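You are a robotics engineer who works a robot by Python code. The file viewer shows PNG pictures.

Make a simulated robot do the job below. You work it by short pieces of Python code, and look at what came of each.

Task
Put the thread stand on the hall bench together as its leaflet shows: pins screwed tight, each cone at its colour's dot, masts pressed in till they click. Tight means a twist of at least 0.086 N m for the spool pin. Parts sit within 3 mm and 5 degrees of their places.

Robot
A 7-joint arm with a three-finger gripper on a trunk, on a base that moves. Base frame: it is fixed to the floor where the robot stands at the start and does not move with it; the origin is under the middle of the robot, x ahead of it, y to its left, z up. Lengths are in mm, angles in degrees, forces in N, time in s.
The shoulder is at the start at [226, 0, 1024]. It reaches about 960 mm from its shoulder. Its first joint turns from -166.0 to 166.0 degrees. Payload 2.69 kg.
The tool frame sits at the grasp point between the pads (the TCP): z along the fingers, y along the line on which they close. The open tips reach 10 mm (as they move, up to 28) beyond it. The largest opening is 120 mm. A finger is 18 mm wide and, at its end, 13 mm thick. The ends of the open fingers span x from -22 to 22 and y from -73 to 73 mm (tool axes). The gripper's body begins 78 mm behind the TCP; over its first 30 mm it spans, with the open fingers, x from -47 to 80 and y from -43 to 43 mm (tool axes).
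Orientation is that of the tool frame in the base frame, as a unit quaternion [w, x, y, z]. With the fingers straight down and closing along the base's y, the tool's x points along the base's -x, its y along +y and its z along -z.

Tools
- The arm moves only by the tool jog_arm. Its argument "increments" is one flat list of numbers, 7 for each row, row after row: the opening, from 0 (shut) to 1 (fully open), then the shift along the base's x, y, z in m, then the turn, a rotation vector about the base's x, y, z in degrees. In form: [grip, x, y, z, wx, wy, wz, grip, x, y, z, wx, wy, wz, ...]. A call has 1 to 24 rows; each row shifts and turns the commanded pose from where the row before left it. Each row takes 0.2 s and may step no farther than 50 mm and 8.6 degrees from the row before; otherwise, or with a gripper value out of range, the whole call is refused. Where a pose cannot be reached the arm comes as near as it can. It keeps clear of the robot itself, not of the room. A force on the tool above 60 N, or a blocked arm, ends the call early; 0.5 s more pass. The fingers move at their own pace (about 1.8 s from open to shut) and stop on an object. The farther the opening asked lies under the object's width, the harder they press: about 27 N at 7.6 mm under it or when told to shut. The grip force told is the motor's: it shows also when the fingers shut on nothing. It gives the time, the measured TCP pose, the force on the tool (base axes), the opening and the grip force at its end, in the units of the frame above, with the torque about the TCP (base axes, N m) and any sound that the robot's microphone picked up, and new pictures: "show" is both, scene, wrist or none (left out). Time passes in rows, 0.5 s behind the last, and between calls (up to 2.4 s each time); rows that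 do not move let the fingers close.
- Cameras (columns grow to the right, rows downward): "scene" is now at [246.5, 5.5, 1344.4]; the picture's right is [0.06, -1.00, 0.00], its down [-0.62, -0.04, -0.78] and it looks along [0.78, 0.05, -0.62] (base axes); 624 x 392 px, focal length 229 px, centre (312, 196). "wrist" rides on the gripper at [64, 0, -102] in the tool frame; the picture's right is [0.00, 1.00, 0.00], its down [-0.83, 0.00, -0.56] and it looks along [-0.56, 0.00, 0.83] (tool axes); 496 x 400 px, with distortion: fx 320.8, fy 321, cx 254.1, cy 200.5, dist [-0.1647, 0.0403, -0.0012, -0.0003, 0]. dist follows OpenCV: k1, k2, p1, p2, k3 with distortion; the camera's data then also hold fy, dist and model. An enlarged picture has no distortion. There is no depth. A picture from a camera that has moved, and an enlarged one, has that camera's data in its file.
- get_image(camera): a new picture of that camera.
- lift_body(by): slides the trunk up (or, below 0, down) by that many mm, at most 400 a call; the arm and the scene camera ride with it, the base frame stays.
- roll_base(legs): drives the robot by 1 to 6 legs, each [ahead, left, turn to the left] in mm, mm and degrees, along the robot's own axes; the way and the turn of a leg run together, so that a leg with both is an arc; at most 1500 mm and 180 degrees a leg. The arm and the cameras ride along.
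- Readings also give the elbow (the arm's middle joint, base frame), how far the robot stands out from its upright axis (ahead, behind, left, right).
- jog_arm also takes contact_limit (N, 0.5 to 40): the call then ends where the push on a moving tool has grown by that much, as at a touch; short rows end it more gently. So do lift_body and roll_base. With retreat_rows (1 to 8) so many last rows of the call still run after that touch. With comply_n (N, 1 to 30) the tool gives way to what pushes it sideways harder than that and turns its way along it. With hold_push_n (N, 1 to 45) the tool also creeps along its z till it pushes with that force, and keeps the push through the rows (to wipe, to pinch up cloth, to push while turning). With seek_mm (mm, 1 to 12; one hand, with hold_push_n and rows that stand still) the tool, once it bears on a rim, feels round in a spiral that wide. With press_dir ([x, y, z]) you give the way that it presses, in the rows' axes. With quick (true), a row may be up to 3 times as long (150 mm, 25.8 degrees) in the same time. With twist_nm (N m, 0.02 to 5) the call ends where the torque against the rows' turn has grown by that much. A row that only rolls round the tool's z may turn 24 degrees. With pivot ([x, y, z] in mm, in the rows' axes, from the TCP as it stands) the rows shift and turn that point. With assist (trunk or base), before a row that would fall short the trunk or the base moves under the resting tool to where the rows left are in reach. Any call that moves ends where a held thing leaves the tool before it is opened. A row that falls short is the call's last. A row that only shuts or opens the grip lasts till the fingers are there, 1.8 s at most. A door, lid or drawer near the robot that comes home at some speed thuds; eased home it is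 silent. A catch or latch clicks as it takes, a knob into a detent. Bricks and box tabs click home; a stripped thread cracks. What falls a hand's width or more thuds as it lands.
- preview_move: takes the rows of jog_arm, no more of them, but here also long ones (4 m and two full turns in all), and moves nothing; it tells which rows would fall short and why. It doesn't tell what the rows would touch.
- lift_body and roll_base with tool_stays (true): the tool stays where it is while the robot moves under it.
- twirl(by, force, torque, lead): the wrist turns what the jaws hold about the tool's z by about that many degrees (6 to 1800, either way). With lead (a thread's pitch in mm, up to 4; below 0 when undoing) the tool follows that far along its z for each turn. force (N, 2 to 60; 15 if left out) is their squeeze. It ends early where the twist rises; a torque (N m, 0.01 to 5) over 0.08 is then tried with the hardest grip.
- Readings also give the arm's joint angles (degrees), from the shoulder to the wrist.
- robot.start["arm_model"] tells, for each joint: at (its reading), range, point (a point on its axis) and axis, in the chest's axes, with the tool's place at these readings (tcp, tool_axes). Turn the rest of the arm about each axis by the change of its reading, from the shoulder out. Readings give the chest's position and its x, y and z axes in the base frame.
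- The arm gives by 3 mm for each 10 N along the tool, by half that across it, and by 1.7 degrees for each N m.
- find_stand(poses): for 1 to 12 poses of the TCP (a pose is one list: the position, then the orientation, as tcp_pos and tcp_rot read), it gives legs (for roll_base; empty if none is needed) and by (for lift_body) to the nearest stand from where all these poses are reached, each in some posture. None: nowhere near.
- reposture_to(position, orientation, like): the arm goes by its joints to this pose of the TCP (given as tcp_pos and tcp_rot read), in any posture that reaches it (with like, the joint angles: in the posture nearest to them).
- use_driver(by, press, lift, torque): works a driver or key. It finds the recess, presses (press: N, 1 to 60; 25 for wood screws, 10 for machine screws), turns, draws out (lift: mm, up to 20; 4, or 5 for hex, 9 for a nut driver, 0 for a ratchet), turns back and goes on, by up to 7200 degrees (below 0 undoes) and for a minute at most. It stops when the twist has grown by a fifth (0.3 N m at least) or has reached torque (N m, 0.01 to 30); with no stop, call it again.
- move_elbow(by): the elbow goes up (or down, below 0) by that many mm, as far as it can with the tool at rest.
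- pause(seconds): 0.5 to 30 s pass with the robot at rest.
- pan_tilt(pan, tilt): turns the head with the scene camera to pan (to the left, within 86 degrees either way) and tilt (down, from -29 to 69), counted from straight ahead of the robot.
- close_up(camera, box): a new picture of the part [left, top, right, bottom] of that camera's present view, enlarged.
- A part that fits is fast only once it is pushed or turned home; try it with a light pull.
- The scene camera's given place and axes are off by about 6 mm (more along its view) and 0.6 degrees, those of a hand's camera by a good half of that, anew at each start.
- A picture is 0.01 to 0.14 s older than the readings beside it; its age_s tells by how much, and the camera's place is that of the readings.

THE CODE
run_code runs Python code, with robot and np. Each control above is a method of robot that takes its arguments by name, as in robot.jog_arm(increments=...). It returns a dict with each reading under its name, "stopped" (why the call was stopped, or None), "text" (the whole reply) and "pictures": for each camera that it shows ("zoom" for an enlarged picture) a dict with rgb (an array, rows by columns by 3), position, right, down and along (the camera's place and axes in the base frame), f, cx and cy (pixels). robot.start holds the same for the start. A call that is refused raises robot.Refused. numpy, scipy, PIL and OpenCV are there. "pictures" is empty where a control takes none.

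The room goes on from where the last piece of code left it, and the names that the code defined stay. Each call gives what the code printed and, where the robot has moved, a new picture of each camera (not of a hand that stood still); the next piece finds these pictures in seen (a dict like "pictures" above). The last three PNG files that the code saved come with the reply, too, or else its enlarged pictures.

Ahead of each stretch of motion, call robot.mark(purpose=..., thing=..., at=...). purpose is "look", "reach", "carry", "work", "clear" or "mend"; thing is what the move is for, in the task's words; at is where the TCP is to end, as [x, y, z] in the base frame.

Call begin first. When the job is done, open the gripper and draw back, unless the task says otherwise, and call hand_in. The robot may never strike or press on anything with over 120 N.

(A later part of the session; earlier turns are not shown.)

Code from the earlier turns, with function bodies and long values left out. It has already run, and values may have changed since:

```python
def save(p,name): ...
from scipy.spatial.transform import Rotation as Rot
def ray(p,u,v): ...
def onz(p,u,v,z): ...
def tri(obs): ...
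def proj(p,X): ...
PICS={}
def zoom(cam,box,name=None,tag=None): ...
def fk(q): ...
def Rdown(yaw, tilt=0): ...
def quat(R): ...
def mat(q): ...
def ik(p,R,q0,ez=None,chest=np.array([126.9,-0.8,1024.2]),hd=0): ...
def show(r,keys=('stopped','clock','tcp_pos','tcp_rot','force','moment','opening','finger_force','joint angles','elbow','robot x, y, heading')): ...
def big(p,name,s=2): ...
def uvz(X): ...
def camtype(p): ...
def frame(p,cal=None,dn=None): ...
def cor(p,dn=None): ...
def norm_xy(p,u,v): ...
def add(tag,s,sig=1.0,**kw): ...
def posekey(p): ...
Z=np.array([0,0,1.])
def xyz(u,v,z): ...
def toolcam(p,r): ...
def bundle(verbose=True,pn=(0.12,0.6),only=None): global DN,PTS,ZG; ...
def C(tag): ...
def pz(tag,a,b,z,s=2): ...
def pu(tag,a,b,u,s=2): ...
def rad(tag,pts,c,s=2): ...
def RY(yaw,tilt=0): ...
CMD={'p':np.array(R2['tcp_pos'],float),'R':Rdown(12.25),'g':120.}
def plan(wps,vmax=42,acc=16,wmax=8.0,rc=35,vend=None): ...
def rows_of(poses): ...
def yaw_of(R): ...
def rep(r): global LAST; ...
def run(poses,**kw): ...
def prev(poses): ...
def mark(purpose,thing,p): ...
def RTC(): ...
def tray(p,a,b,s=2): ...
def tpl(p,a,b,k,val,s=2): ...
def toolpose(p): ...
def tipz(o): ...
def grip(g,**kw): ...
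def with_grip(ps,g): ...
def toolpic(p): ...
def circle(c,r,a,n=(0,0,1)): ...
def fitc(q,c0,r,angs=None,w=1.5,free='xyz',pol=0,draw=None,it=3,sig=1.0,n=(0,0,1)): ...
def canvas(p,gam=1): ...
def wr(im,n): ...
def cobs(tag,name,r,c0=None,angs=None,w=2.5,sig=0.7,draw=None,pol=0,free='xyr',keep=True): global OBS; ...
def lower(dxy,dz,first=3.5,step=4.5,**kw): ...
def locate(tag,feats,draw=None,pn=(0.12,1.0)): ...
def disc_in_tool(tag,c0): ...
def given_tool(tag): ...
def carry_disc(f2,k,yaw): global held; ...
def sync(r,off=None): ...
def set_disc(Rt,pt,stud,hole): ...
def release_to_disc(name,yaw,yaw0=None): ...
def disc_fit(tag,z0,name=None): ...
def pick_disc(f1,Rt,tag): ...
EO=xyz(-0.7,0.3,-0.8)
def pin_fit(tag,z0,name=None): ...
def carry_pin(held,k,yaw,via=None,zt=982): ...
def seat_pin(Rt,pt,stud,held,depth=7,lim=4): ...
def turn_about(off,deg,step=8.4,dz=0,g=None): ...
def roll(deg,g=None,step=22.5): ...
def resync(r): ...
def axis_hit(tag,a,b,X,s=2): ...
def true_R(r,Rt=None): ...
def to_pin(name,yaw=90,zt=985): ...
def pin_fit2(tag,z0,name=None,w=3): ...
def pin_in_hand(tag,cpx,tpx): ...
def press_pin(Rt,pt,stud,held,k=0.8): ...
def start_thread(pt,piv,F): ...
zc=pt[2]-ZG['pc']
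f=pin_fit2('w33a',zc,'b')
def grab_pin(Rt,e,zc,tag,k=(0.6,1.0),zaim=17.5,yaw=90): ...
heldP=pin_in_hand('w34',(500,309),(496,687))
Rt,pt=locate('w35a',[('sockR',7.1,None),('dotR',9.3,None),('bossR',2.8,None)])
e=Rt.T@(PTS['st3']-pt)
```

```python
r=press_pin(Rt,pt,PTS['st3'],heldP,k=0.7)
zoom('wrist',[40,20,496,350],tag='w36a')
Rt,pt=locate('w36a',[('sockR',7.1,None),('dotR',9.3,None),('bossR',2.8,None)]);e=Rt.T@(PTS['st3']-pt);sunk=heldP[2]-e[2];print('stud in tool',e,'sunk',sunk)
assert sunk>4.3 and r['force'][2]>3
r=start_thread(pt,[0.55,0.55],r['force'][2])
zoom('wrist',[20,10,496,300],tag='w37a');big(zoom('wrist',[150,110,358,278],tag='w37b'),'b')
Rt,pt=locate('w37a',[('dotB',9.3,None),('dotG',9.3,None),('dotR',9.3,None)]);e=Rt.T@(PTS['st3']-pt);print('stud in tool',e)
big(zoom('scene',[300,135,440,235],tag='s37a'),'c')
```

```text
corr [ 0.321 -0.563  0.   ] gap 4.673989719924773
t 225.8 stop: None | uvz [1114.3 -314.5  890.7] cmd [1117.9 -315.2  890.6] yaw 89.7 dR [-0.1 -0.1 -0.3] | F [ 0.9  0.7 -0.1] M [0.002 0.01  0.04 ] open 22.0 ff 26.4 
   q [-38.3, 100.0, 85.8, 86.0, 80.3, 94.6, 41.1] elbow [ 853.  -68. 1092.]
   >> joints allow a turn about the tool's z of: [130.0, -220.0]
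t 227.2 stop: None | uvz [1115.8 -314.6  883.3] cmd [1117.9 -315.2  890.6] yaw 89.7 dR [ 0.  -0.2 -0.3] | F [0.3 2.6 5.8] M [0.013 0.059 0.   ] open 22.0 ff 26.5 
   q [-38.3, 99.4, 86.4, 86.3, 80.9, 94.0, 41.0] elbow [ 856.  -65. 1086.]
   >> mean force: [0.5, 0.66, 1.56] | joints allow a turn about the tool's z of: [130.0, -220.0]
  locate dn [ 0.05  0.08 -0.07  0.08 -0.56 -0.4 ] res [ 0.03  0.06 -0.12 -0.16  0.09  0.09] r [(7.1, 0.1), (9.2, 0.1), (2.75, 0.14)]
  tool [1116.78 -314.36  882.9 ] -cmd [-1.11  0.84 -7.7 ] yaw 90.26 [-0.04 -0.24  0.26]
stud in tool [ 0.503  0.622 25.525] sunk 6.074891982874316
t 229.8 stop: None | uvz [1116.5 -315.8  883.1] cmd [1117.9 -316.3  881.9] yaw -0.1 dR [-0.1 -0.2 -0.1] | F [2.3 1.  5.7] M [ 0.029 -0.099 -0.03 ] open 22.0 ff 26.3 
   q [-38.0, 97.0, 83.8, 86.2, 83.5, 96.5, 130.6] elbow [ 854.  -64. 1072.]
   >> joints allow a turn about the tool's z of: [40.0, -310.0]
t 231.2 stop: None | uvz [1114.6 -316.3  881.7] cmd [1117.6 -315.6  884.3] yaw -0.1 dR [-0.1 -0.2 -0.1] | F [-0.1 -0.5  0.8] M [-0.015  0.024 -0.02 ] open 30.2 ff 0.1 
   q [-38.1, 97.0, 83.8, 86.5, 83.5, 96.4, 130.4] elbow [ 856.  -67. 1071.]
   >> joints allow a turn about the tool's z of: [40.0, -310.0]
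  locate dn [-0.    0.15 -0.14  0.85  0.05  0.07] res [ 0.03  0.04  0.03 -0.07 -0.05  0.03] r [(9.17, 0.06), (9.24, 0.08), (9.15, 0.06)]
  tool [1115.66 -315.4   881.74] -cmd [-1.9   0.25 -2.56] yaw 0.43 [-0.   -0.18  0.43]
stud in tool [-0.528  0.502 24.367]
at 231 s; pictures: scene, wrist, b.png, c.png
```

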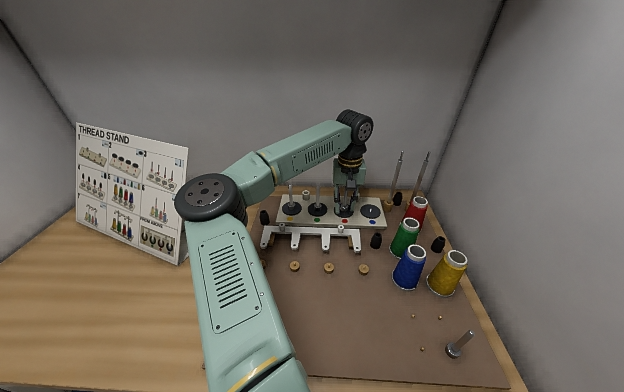

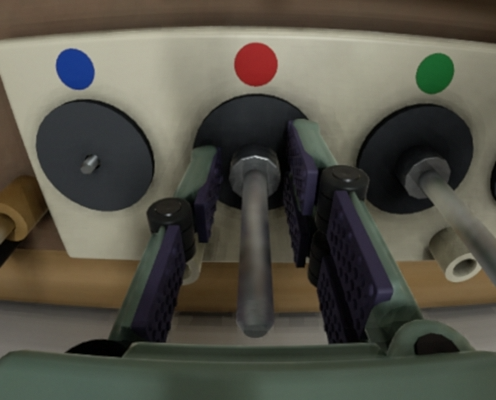

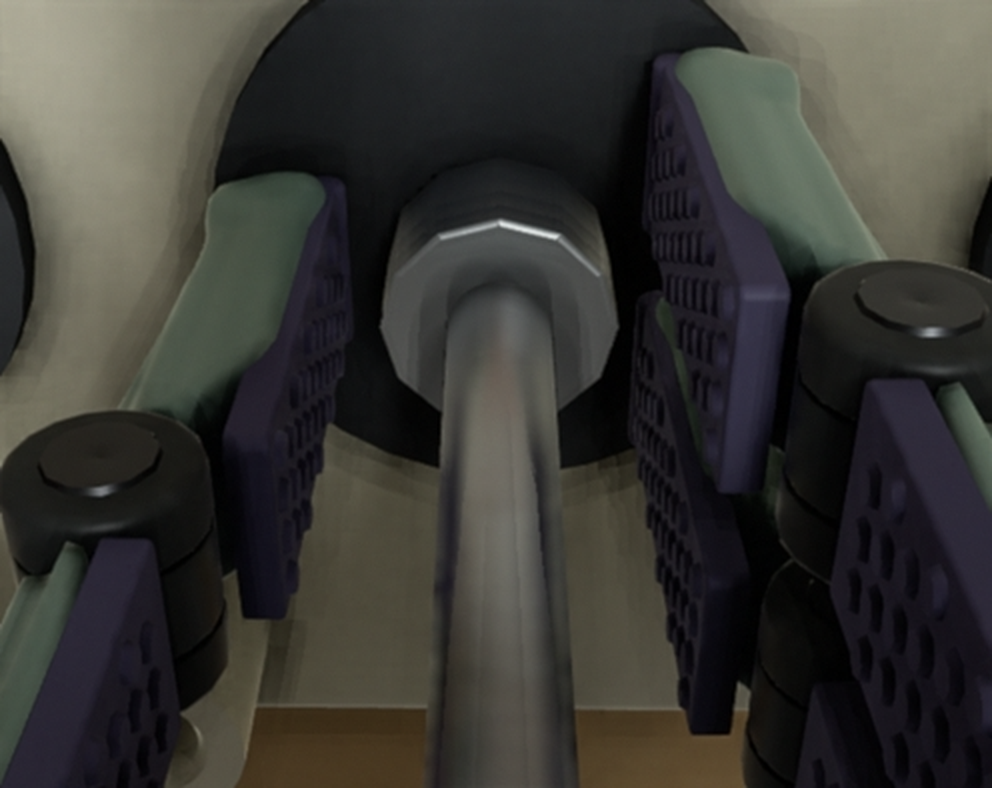

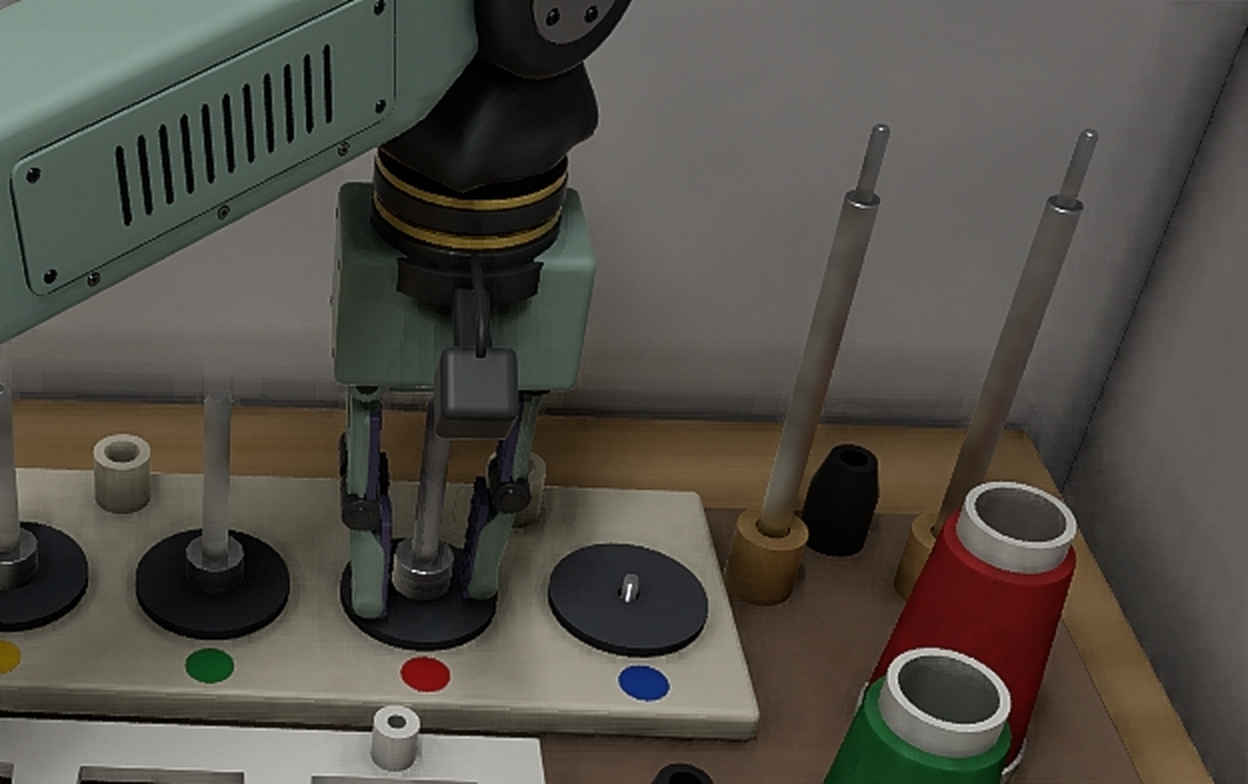

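```python
mark('work','spool pin',pt-Z*2.7)
r=robot.twirl(by=1200,force=20,torque=0.13,lead=1.0);resync(r)
big(zoom('wrist',[0,0,496,350],tag='w38a'),'a');zoom('wrist',[150,110,358,278],tag='w38b');big(zoom('scene',[300,135,440,235],tag='s38a'),'c')
```

```text
t 302.1 stop: the twist at the wrist rose to the torque asked for | uvz [1115.4 -315.2  879.1] cmd [1116.4 -314.9  879.9] yaw 131.6 dR [-0.3  0.3  0. ] | F [ 0.1 -0.3  0.5] M [-0.01   0.002  0.   ] open 33.6 ff 0.1 
   q [-38.1, 105.1, 92.9, 85.8, 74.3, 88.4, 0.9] elbow [ 850.  -76. 1118.]
   >> mean force: [-0.28, -0.02, 0.21] | fingers rolled: 1005.0 | strokes: 8 | stopped: the twist at the wrist rose to the torque asked for
at 302 s; pictures: scene, wrist, a.png, c.png
```

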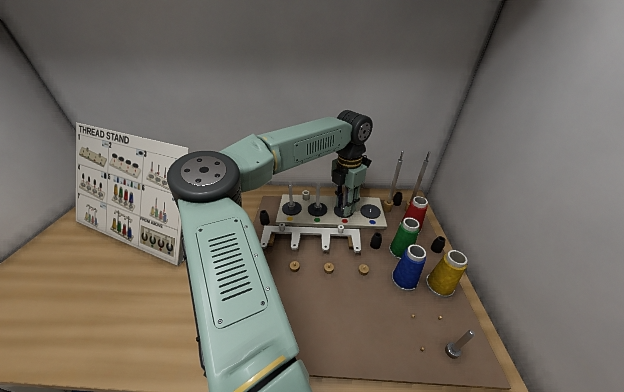

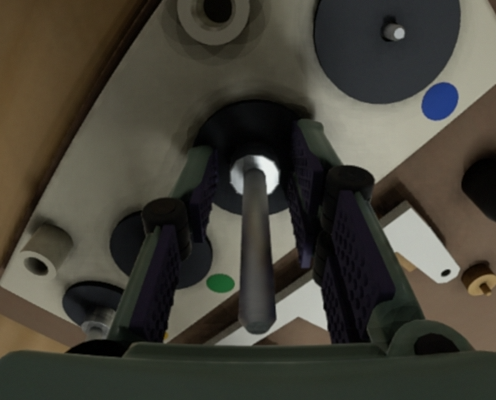

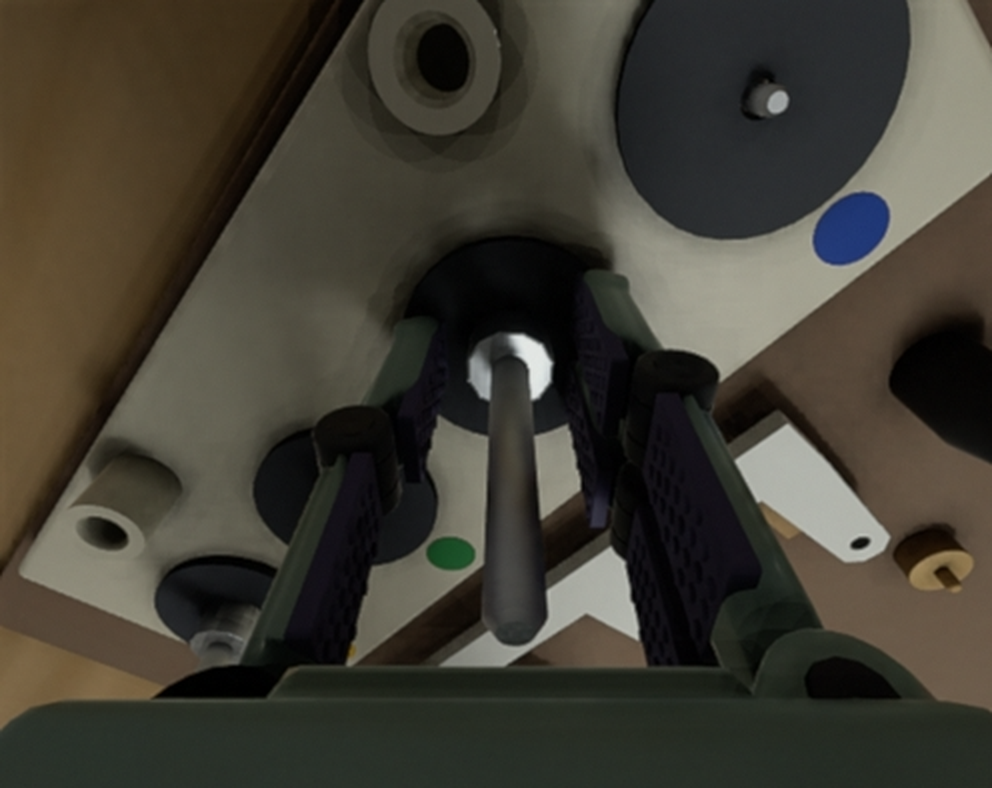

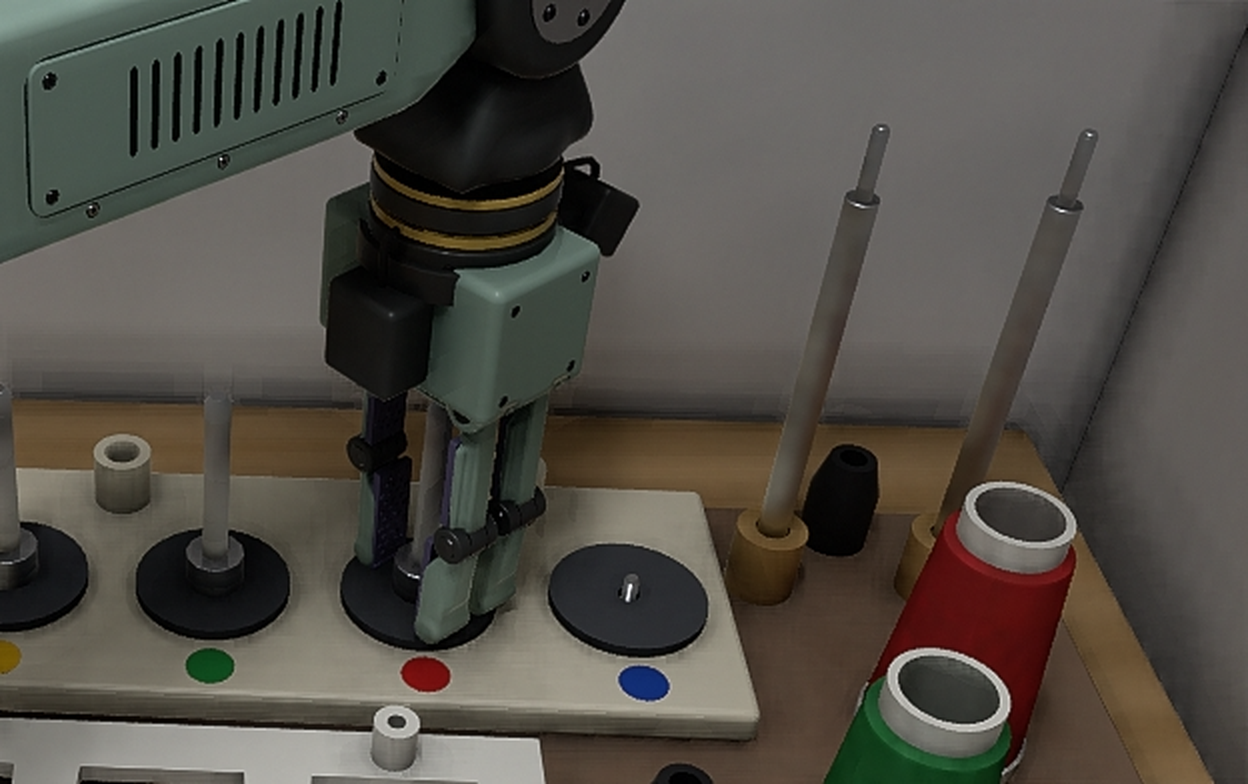

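```python
Rt,pt=locate('w38a',[('sockL',7.1,None),('dotB',9.3,None),('dotG',9.3,None),('sockR',7.1,np.arange(0,360,5))])
print('pin top',axis_hit('w38a',514,634,PTS['st3']))
def scene_in_tool(stag,wtag):
    Rt,pt=toolpose(wtag);q=dict(C(stag));q.update(position=Rt.T@(q['position']-pt),right=Rt.T@q['right'],down=Rt.T@q['down'],along=Rt.T@q['along']);return q
A=scene_in_tool('s38a','w38a');B=scene_in_tool('s3b','W3');Cc=scene_in_tool('s37a','w37a');D=scene_in_tool('s5a','W5');E_=scene_in_tool('s26a','w26a');F_=scene_in_tool('s19a','w19a')
for a,b in [((516,312),(420,319)),((585,276),(539,375)),((502,402),(405,412)),((571,368),(516,468))]:
    print('screw',tri([(A,a[0]/2,a[1]/2),(B,b[0]/2,b[1]/2)]))
def axd(q,a,b):
    o,d=ray(q,a/2,b/2);t=-(o[:2]@d[:2])/(d[:2]@d[:2]);P=o+t*d;return round(float(np.linalg.norm(P[:2])),1),P.round(1)
for n,q,px in [('38 r',A,(599,262)),('38 l',A,(322,318)),('38 l',A,(326,205)),('37 r',Cc,(595,262)),('37 r low',Cc,(578,385)),('37 l',Cc,(334,380)),('37 l top',Cc,(340,187)),('ring r',Cc,(567,160)),('ring l',Cc,(372,210)),('wrist r',Cc,(598,110)),('cam',A,(639,207)),('3b l',B,(364,318)),('3b cam',B,(860,400)),('26 l',E_,(246,12)),('26 r',E_,(662,110)),('19 r',F_,(851,385)),('19 box',F_,(499,295))]:
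    print(n,axd(q,*px))
zoom('wrist',[0,120,130,290],tag='w38c')
add('s37a',2,1,mLt=(881,128),mRt=(1089,133),mLs=(862,199),mRs=(1065,205),hB=(855,456),mLh=(773,526),dotB=(644,683),dotR=(426,674),dotG=(210,665),sockL=(122,450),cR=(1020,517),cG=(948,689))
big(PICS['w37a'],'a');big(PICS['W5'],'b')
```

```text
locate dn [-0.24  0.   -0.13  0.87 -0.9  -0.56] res [ 0.01 -0.07 -0.1  -0.11  0.04  0.2   0.07 -0.03] r [(6.78, 0.13), (9.2, 0.08), (8.97, 0.18), (6.85, 0.14)]
  tool [1117.2  -315.11  879.61] -cmd [ 0.78 -0.17 -0.29] yaw 131.86 [-0.09  0.54  0.26]
pin top (array([1116.308, -314.865,  938.18 ]), np.float64(0.06556816241493041))
screw (array([ -17.62 ,   42.473, -125.61 ]), [0.2208798917226368, 0.22087989172262243])
screw (array([  16.654,   42.105, -125.656]), [0.45767319849781435, 0.4576731984978953])
screw (array([-17.442,  41.889, -89.21 ]), [0.36854076994335516, 0.3685407699433334])
screw (array([ 16.617,  42.304, -89.15 ]), [0.055562594799242804, 0.05556259479928541])
38 r (47.4, array([  27.6,   38.5, -125.7]))
38 l (45.4, array([-32.3, -31.9, -92.1]))
38 l (46.4, array([ -33.1,  -32.5, -137.9]))
37 r (45.2, array([  10. ,  -44. , -125.3]))
37 r low (46.5, array([ 10.4, -45.4, -74.7]))
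37 l (40.1, array([ -2.6,  40. , -65. ]))
37 l top (42.5, array([  -2.6,   42.4, -144.7]))
ring r (30.9, array([   6. ,  -30.3, -161.3]))
ring l (31.2, array([  -2.5,   31. , -136.2]))
wrist r (38.1, array([   8. ,  -37.2, -180.4]))
cam (57.1, array([  32.5,   47. , -148.8]))
3b l (48.3, array([-44. ,  20. , -93.3]))
3b cam (84.7, array([  84.6,   -3.6, -121.1]))
26 l (46.1, array([ -18.5,  -42.2, -128.8]))
26 r (46.8, array([ 11.2,  45.4, -94.3]))
19 r (47.6, array([  30.5,   36.6, -126.1]))
19 box (45.1, array([-38. , -24.2, -72.3]))
at 302 s; pictures: a.png, b.png
```

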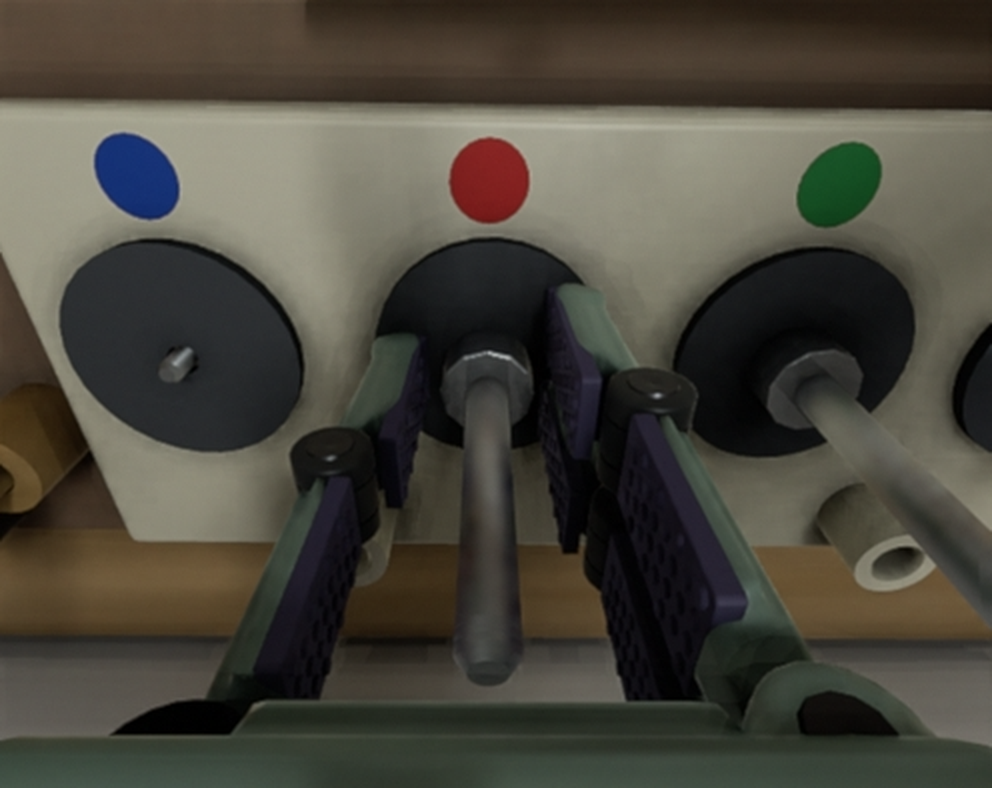

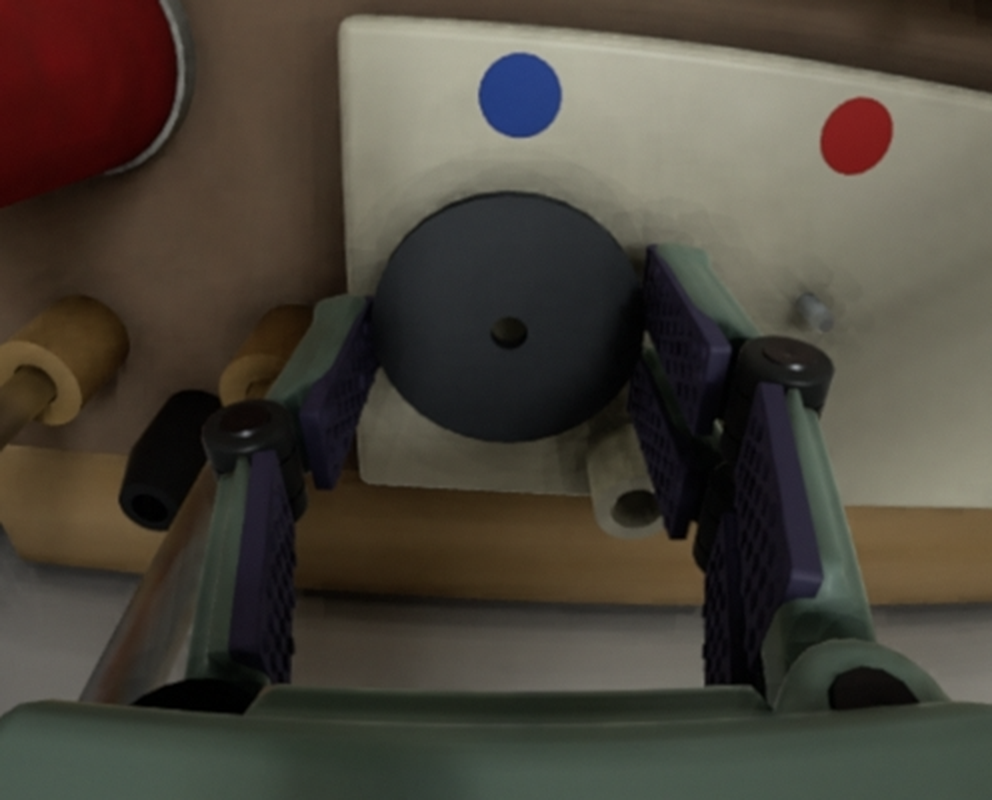

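```python
add('W5',2,0.7,hB=(148,508));add('w38a',2,1,st4=(777,101));
CMD['R']=Rot.from_rotvec(np.radians([-0.15,0.45,0.2])).as_matrix()@RY(131.6);CMD['p']=pt-EO
r=to_pin('pinFRc',yaw=82)
big(zoom('wrist',[150,70,358,238],tag='w39a'),'a')
Rt,pt=toolpose('w39a');zc=pt[2]-ZG['pc'];print(uvz(pt-CMD['p']),zc)
f=pin_fit2('w39a',zc,'b')
print(robot.get_image(camera='wrist').keys())
```

```text
preview: 18 rows; every row is in reach
t 306.1 stop: None | uvz [ 748.3 -498.3  880.6] cmd [ 749.7 -497.9  882. ] yaw 81.7 dR [ 0.1 -0.1 -0.3] | F [0.8 0.1 0.8] M [-0.039  0.009  0.01 ] open 33.6 ff 0.1 
   q [-21.3, 104.2, 77.6, 137.9, 71.4, 87.6, -20.1] elbow [ 889. -166. 1119.]
   >> joints allow a turn about the tool's z of: [190.0, -160.0]
[-0.749  0.097 -2.222] 38.019938173202604
  collar (array([-0.406, -0.16 , 38.02 ]), 11.24, 0.12061096510931968, 57)
dict_keys(['stopped', 'text', 'taken', 'pictures'])
at 306 s; pictures: scene, wrist, a.png, b.png
```

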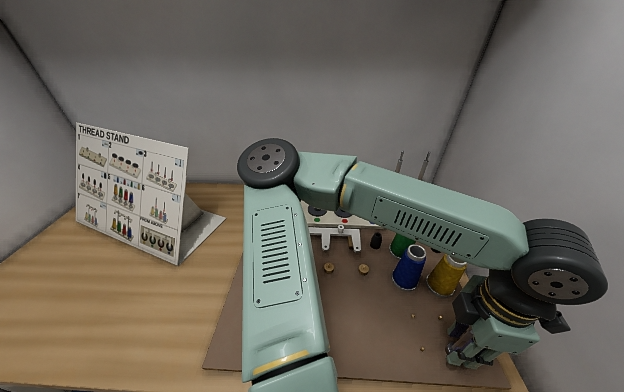

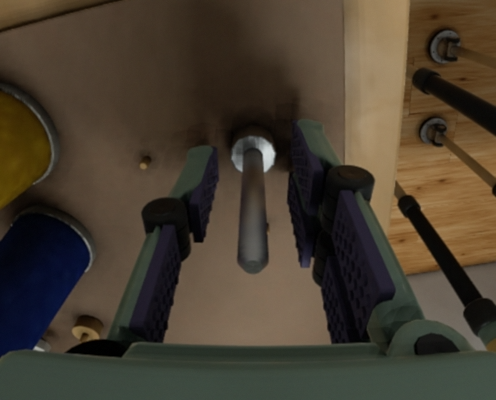

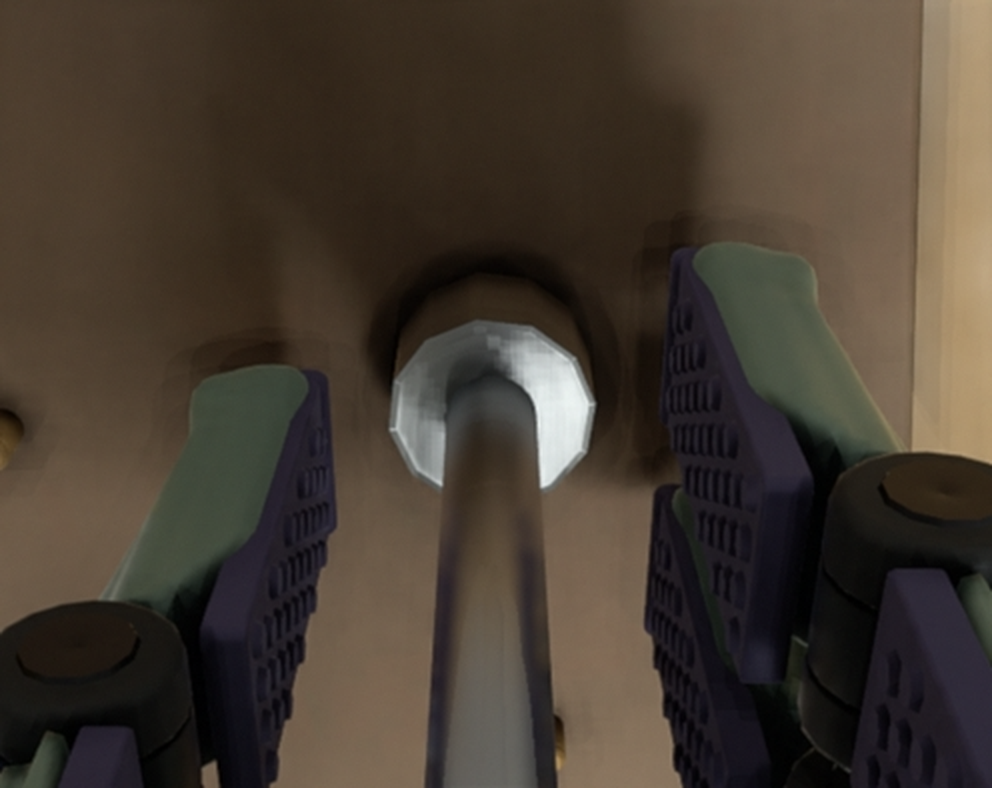

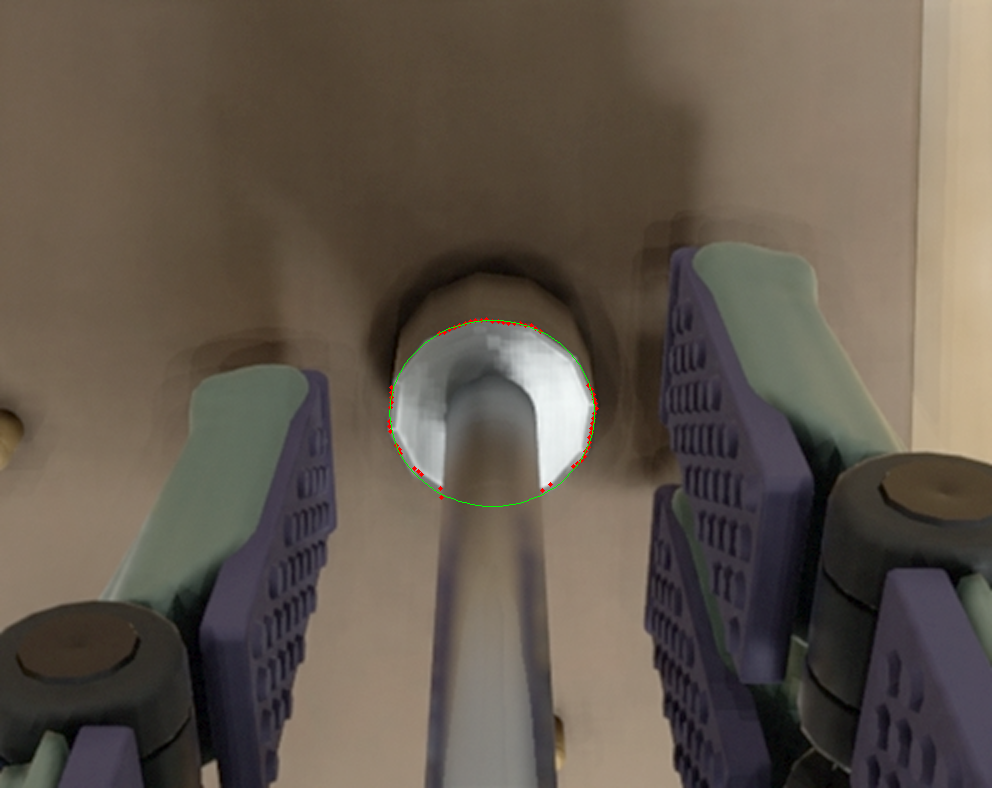

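```python
r=grab_pin(Rt,f[0],zc+0.5,'w40',yaw=82,zaim=17.3)
```

```text
preview: 4 rows; every row is in reach
t 308.2 stop: None | uvz [ 748.  -498.1  860.2] cmd [ 750.4 -497.7  860.8] yaw 81.9 dR [ 0.1  0.1 -0.1] | F [ 0.5  0.1 -1. ] M [-0.01   0.002  0.   ] open 22.3 ff 26.6 
   q [-20.9, 103.2, 81.1, 138.6, 74.6, 85.9, -20.6] elbow [ 891. -169. 1117.]
   >> joints allow a turn about the tool's z of: [190.0, -160.0]
at 308 s; pictures: scene, wrist, a.png, b.png
```

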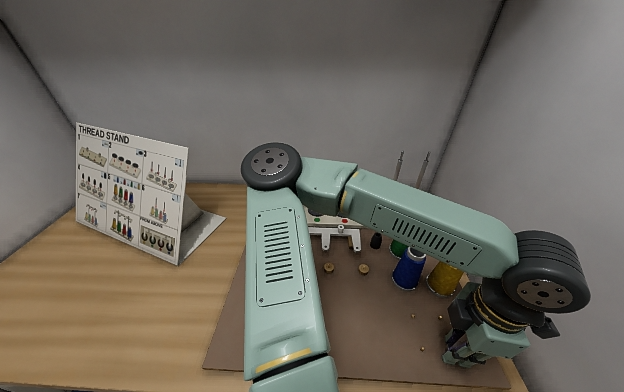

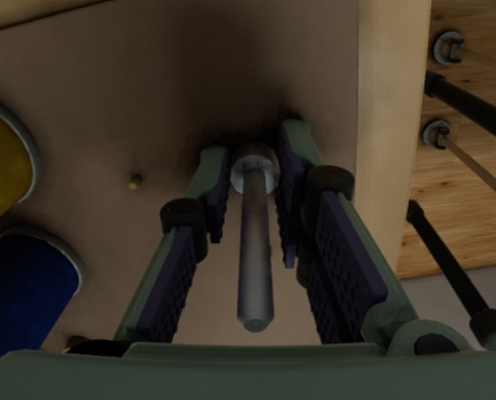

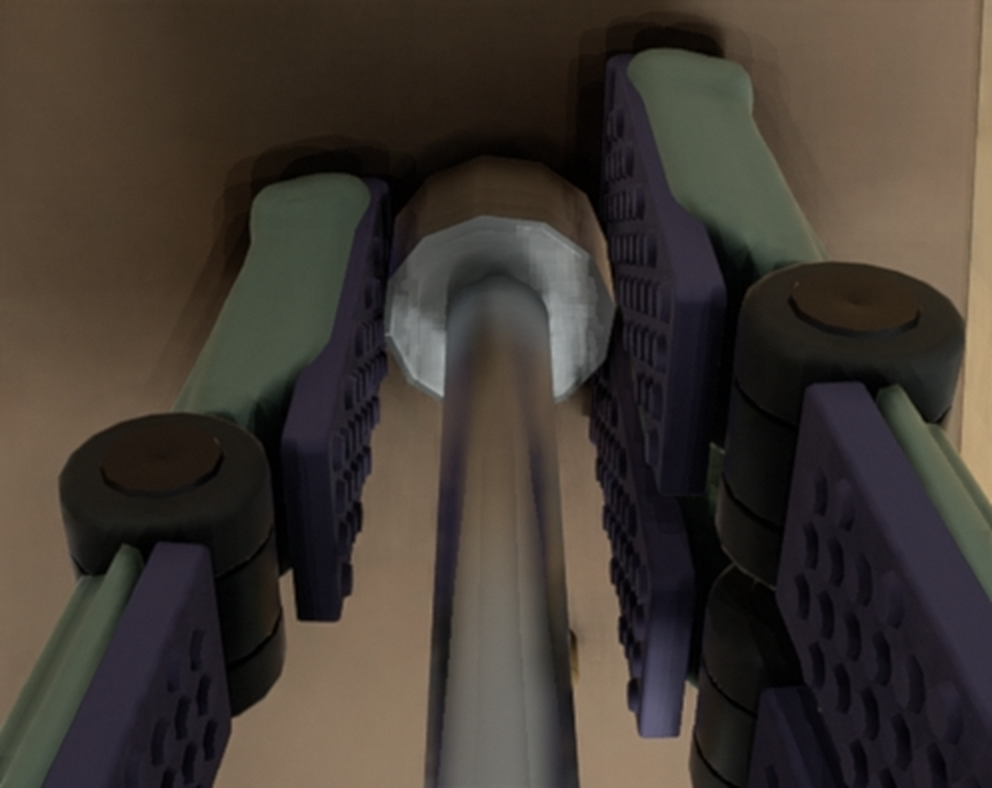

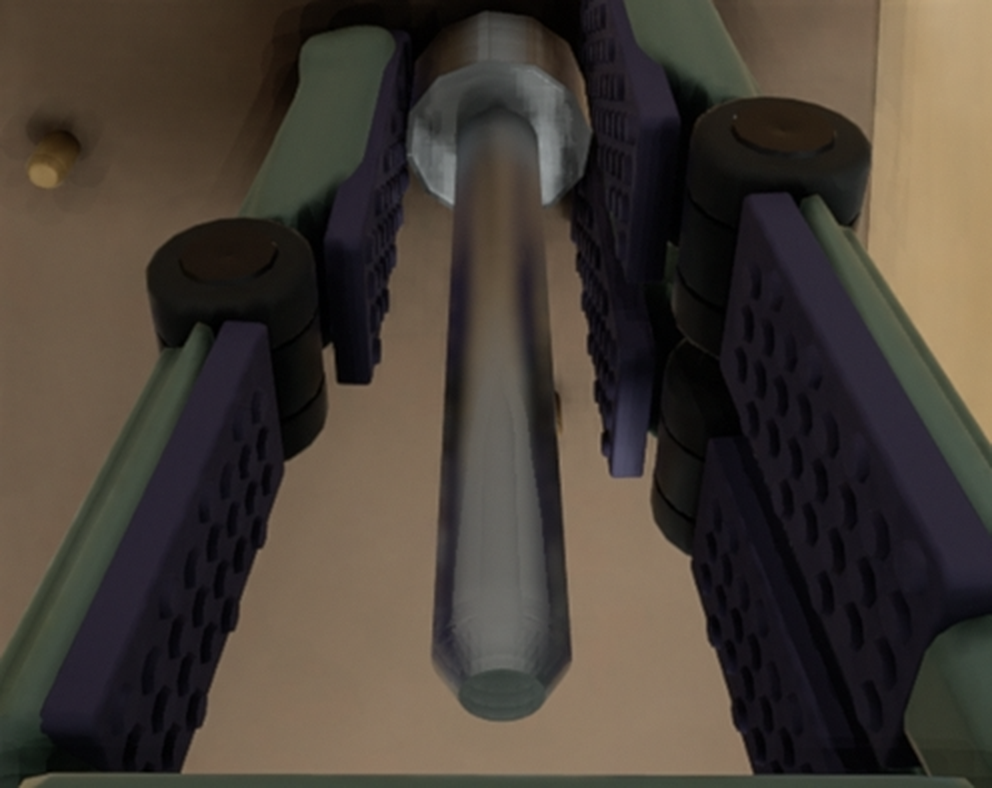

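```python
heldP=pin_in_hand('w40',(499,318),(502,695))
Rg=RY(82);tgt=PTS['st4']+Z*4-Rg@heldP;g=tgt-xyz(-0.9,0.7,-1);gu=uvz(g);c=uvz(CMD['p'])
mark('carry','spool pin',tgt)
r=run(plan([(xyz(c[0],c[1],984),None,None),(xyz(1030,-400,984),Rg,None),(xyz(gu[0],gu[1],945),None,None),(g,None,None)],rc=[28,35,25],acc=12))
big(zoom('wrist',[0,0,496,350],tag='w41a'),'a');big(zoom('wrist',[150,110,358,278],tag='w41b'),'b');big(zoom('scene',[310,135,450,235],tag='s41a'),'c')
Rt,pt=locate('w41a',[('sockR',7.1,None),('dotB',9.3,None),('dotG',9.3,None)]);e=Rt.T@(PTS['st4']-pt);print('stud in tool',e,'pin',heldP)
```

```text
collar [-0.502  0.513 17.534] top [ -0.502   0.544 -58.266]
t 310.0 stop: stopped in row 7: the held thing left the tool; the commanded pose is now the measured one | uvz [ 779.5 -485.   983.3] cmd [1117.5 -398.1  894.1] yaw 81.7 dR [-0.2 -0.2 -0.3] | F [-1.  -0.5  1.2] M [ 0.008 -0.053 -0.01 ] open 14.3 ff 0.0 
   q [-26.0, 108.3, 63.6, 128.7, 59.3, 97.5, -11.4] elbow [ 872. -140. 1150.]
   >> joints allow a turn about the tool's z of: [190.0, -170.0] | stopped in row 7: the held thing left the tool; the commanded pose is now the measured one
Traceback (most recent call last):
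  File "code68", line 6, in <module>
    Rt,pt=locate('w41a',[('sockR',7.1,None),('dotB',9.3,None),('dotG',9.3,None)]);e=Rt.T@(PTS['st4']-pt);print('stud in tool',e,'pin',heldP)
          ~~~~~~^^^^^^^^^^^^^^^^^^^^^^^^^^^^^^^^^^^^^^^^^^^^^^^^^^^^^^^^^^^^^^^^^
  File "code31", line 7, in locate
    q=C(tag);c,rr,e,n=fitc(q,PTS[name],r_,angs,w=2.5 if it==0 else 1.0,free='xyr',it=3,draw=draw if it else None)
                      ~~~~^^^^^^^^^^^^^^^^^^^^^^^^^^^^^^^^^^^^^^^^^^^^^^^^^^^^^^^^^^^^^^^^^^^^^^^^^^^^^^^^^^^^^^^
  File "code27", line 23, in fitc
    E=np.array(E);rs=[ray(q,*e) for e in E];O=rs[0][0];D=np.array([d for o,d in rs]);nn=np.array(n,float)/np.linalg.norm(n)
                                              ~~^^^
IndexError: list index out of range
at 310 s; pictures: scene, wrist, a.png, b.png, c.png
```

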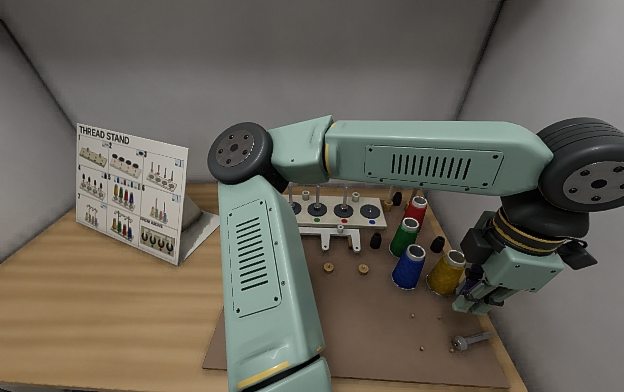

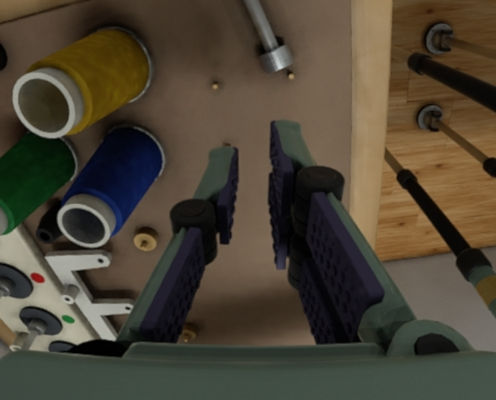

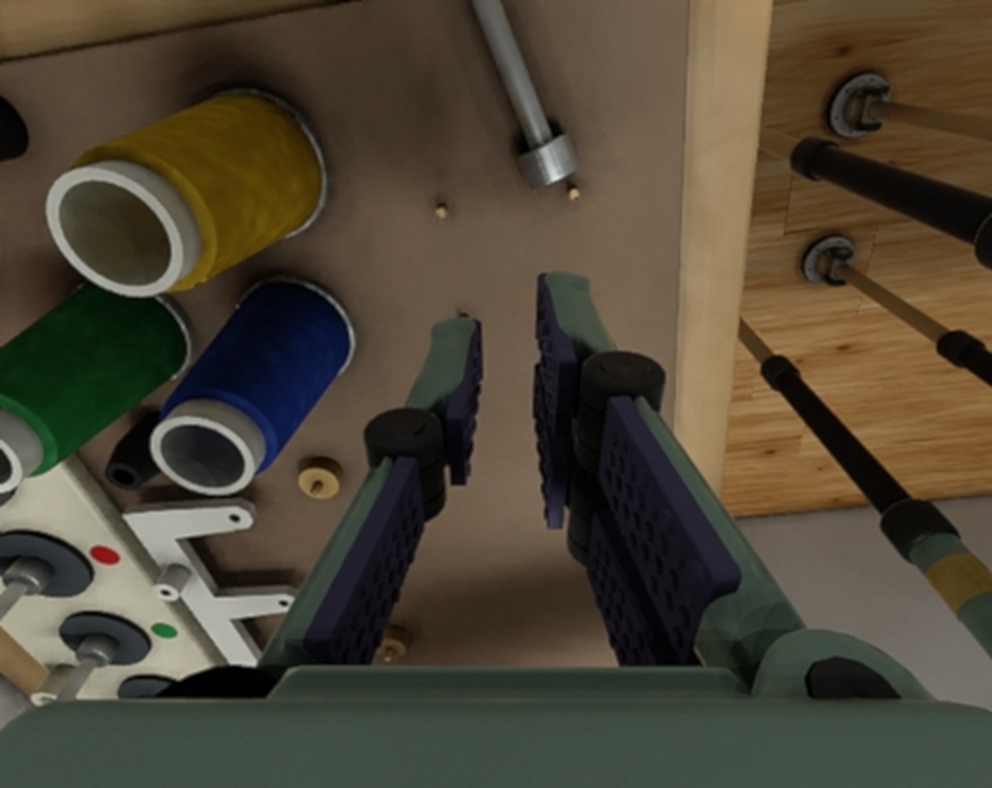

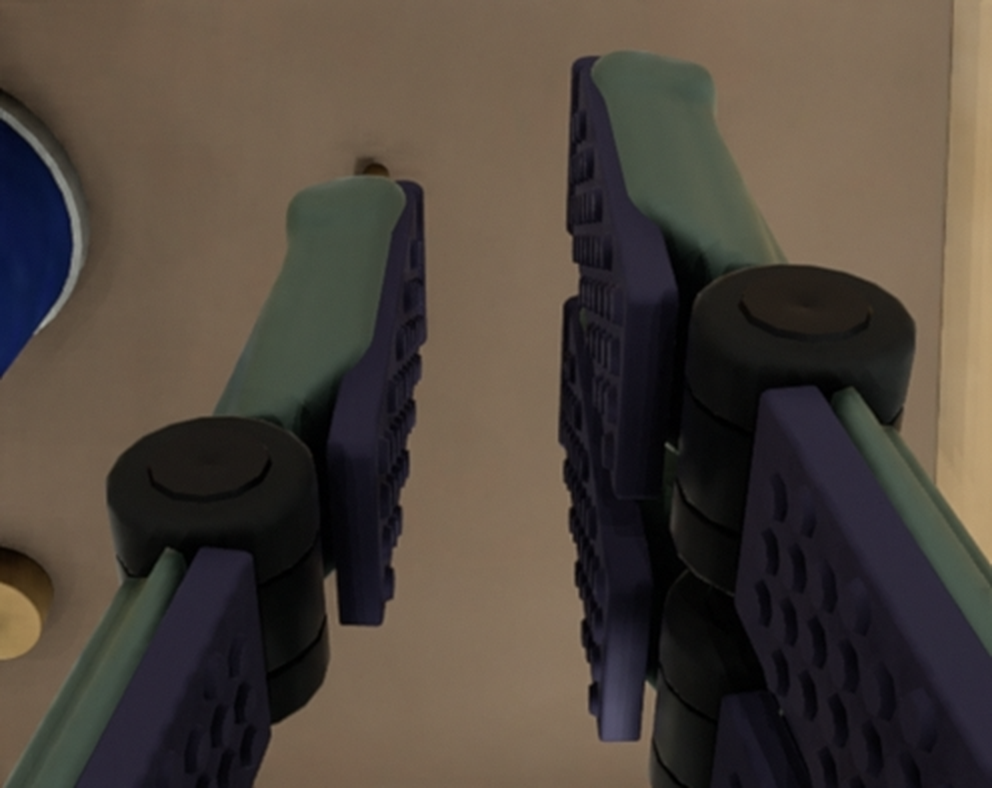

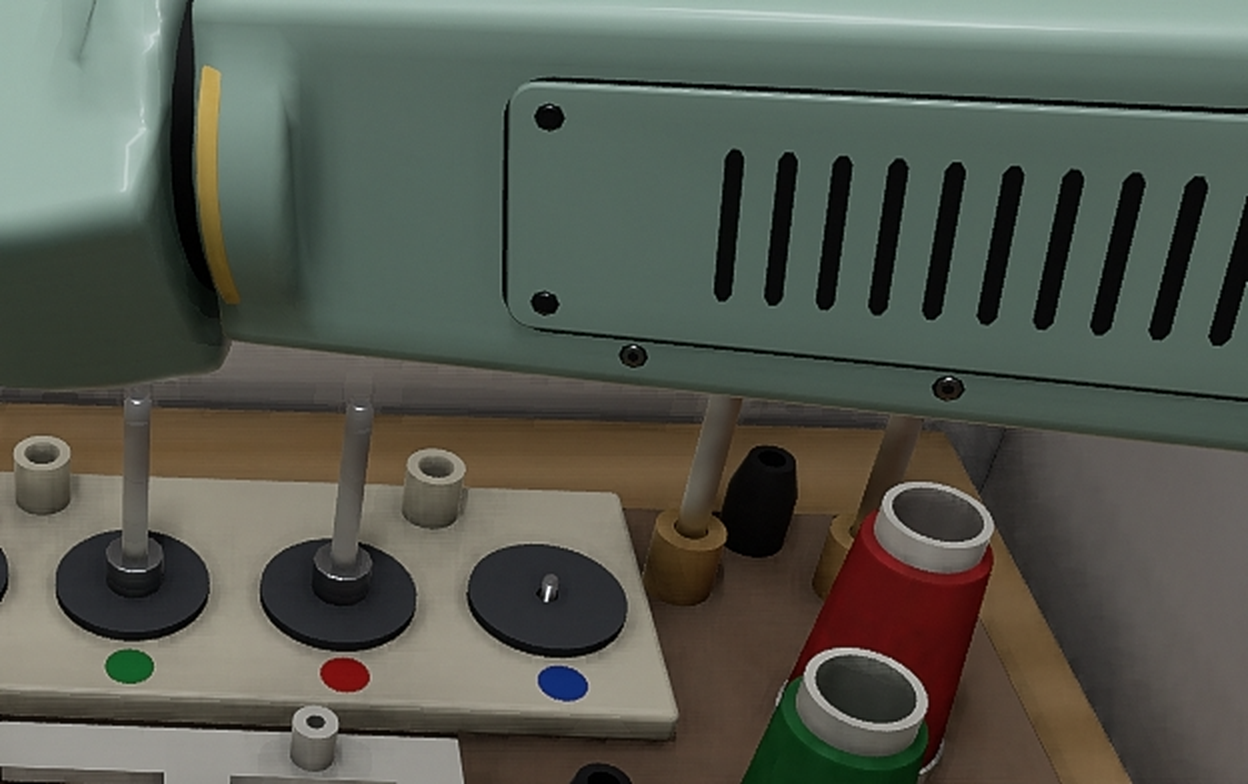

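```python
CMD['p']=np.array(LAST['tcp_pos'],float);CMD['R']=mat(LAST['tcp_rot']);CMD['g']=14.3
big(zoom('scene',[435,315,525,375],tag='s42a'),'a')
big(zoom('wrist',[200,0,330,105],tag='w42a'),'b')
big(zoom('scene',[480,290,624,392],tag='s42b'),'c')
p=robot.get_image(camera='scene')['pictures']['scene'];print(np.abs(p['rgb'][325:360,445:500].astype(int)-seen['scene']['rgb'][325:360,445:500]).mean())
```

```text
0.7863203463203463
at 310 s; pictures: a.png, b.png, c.png
```

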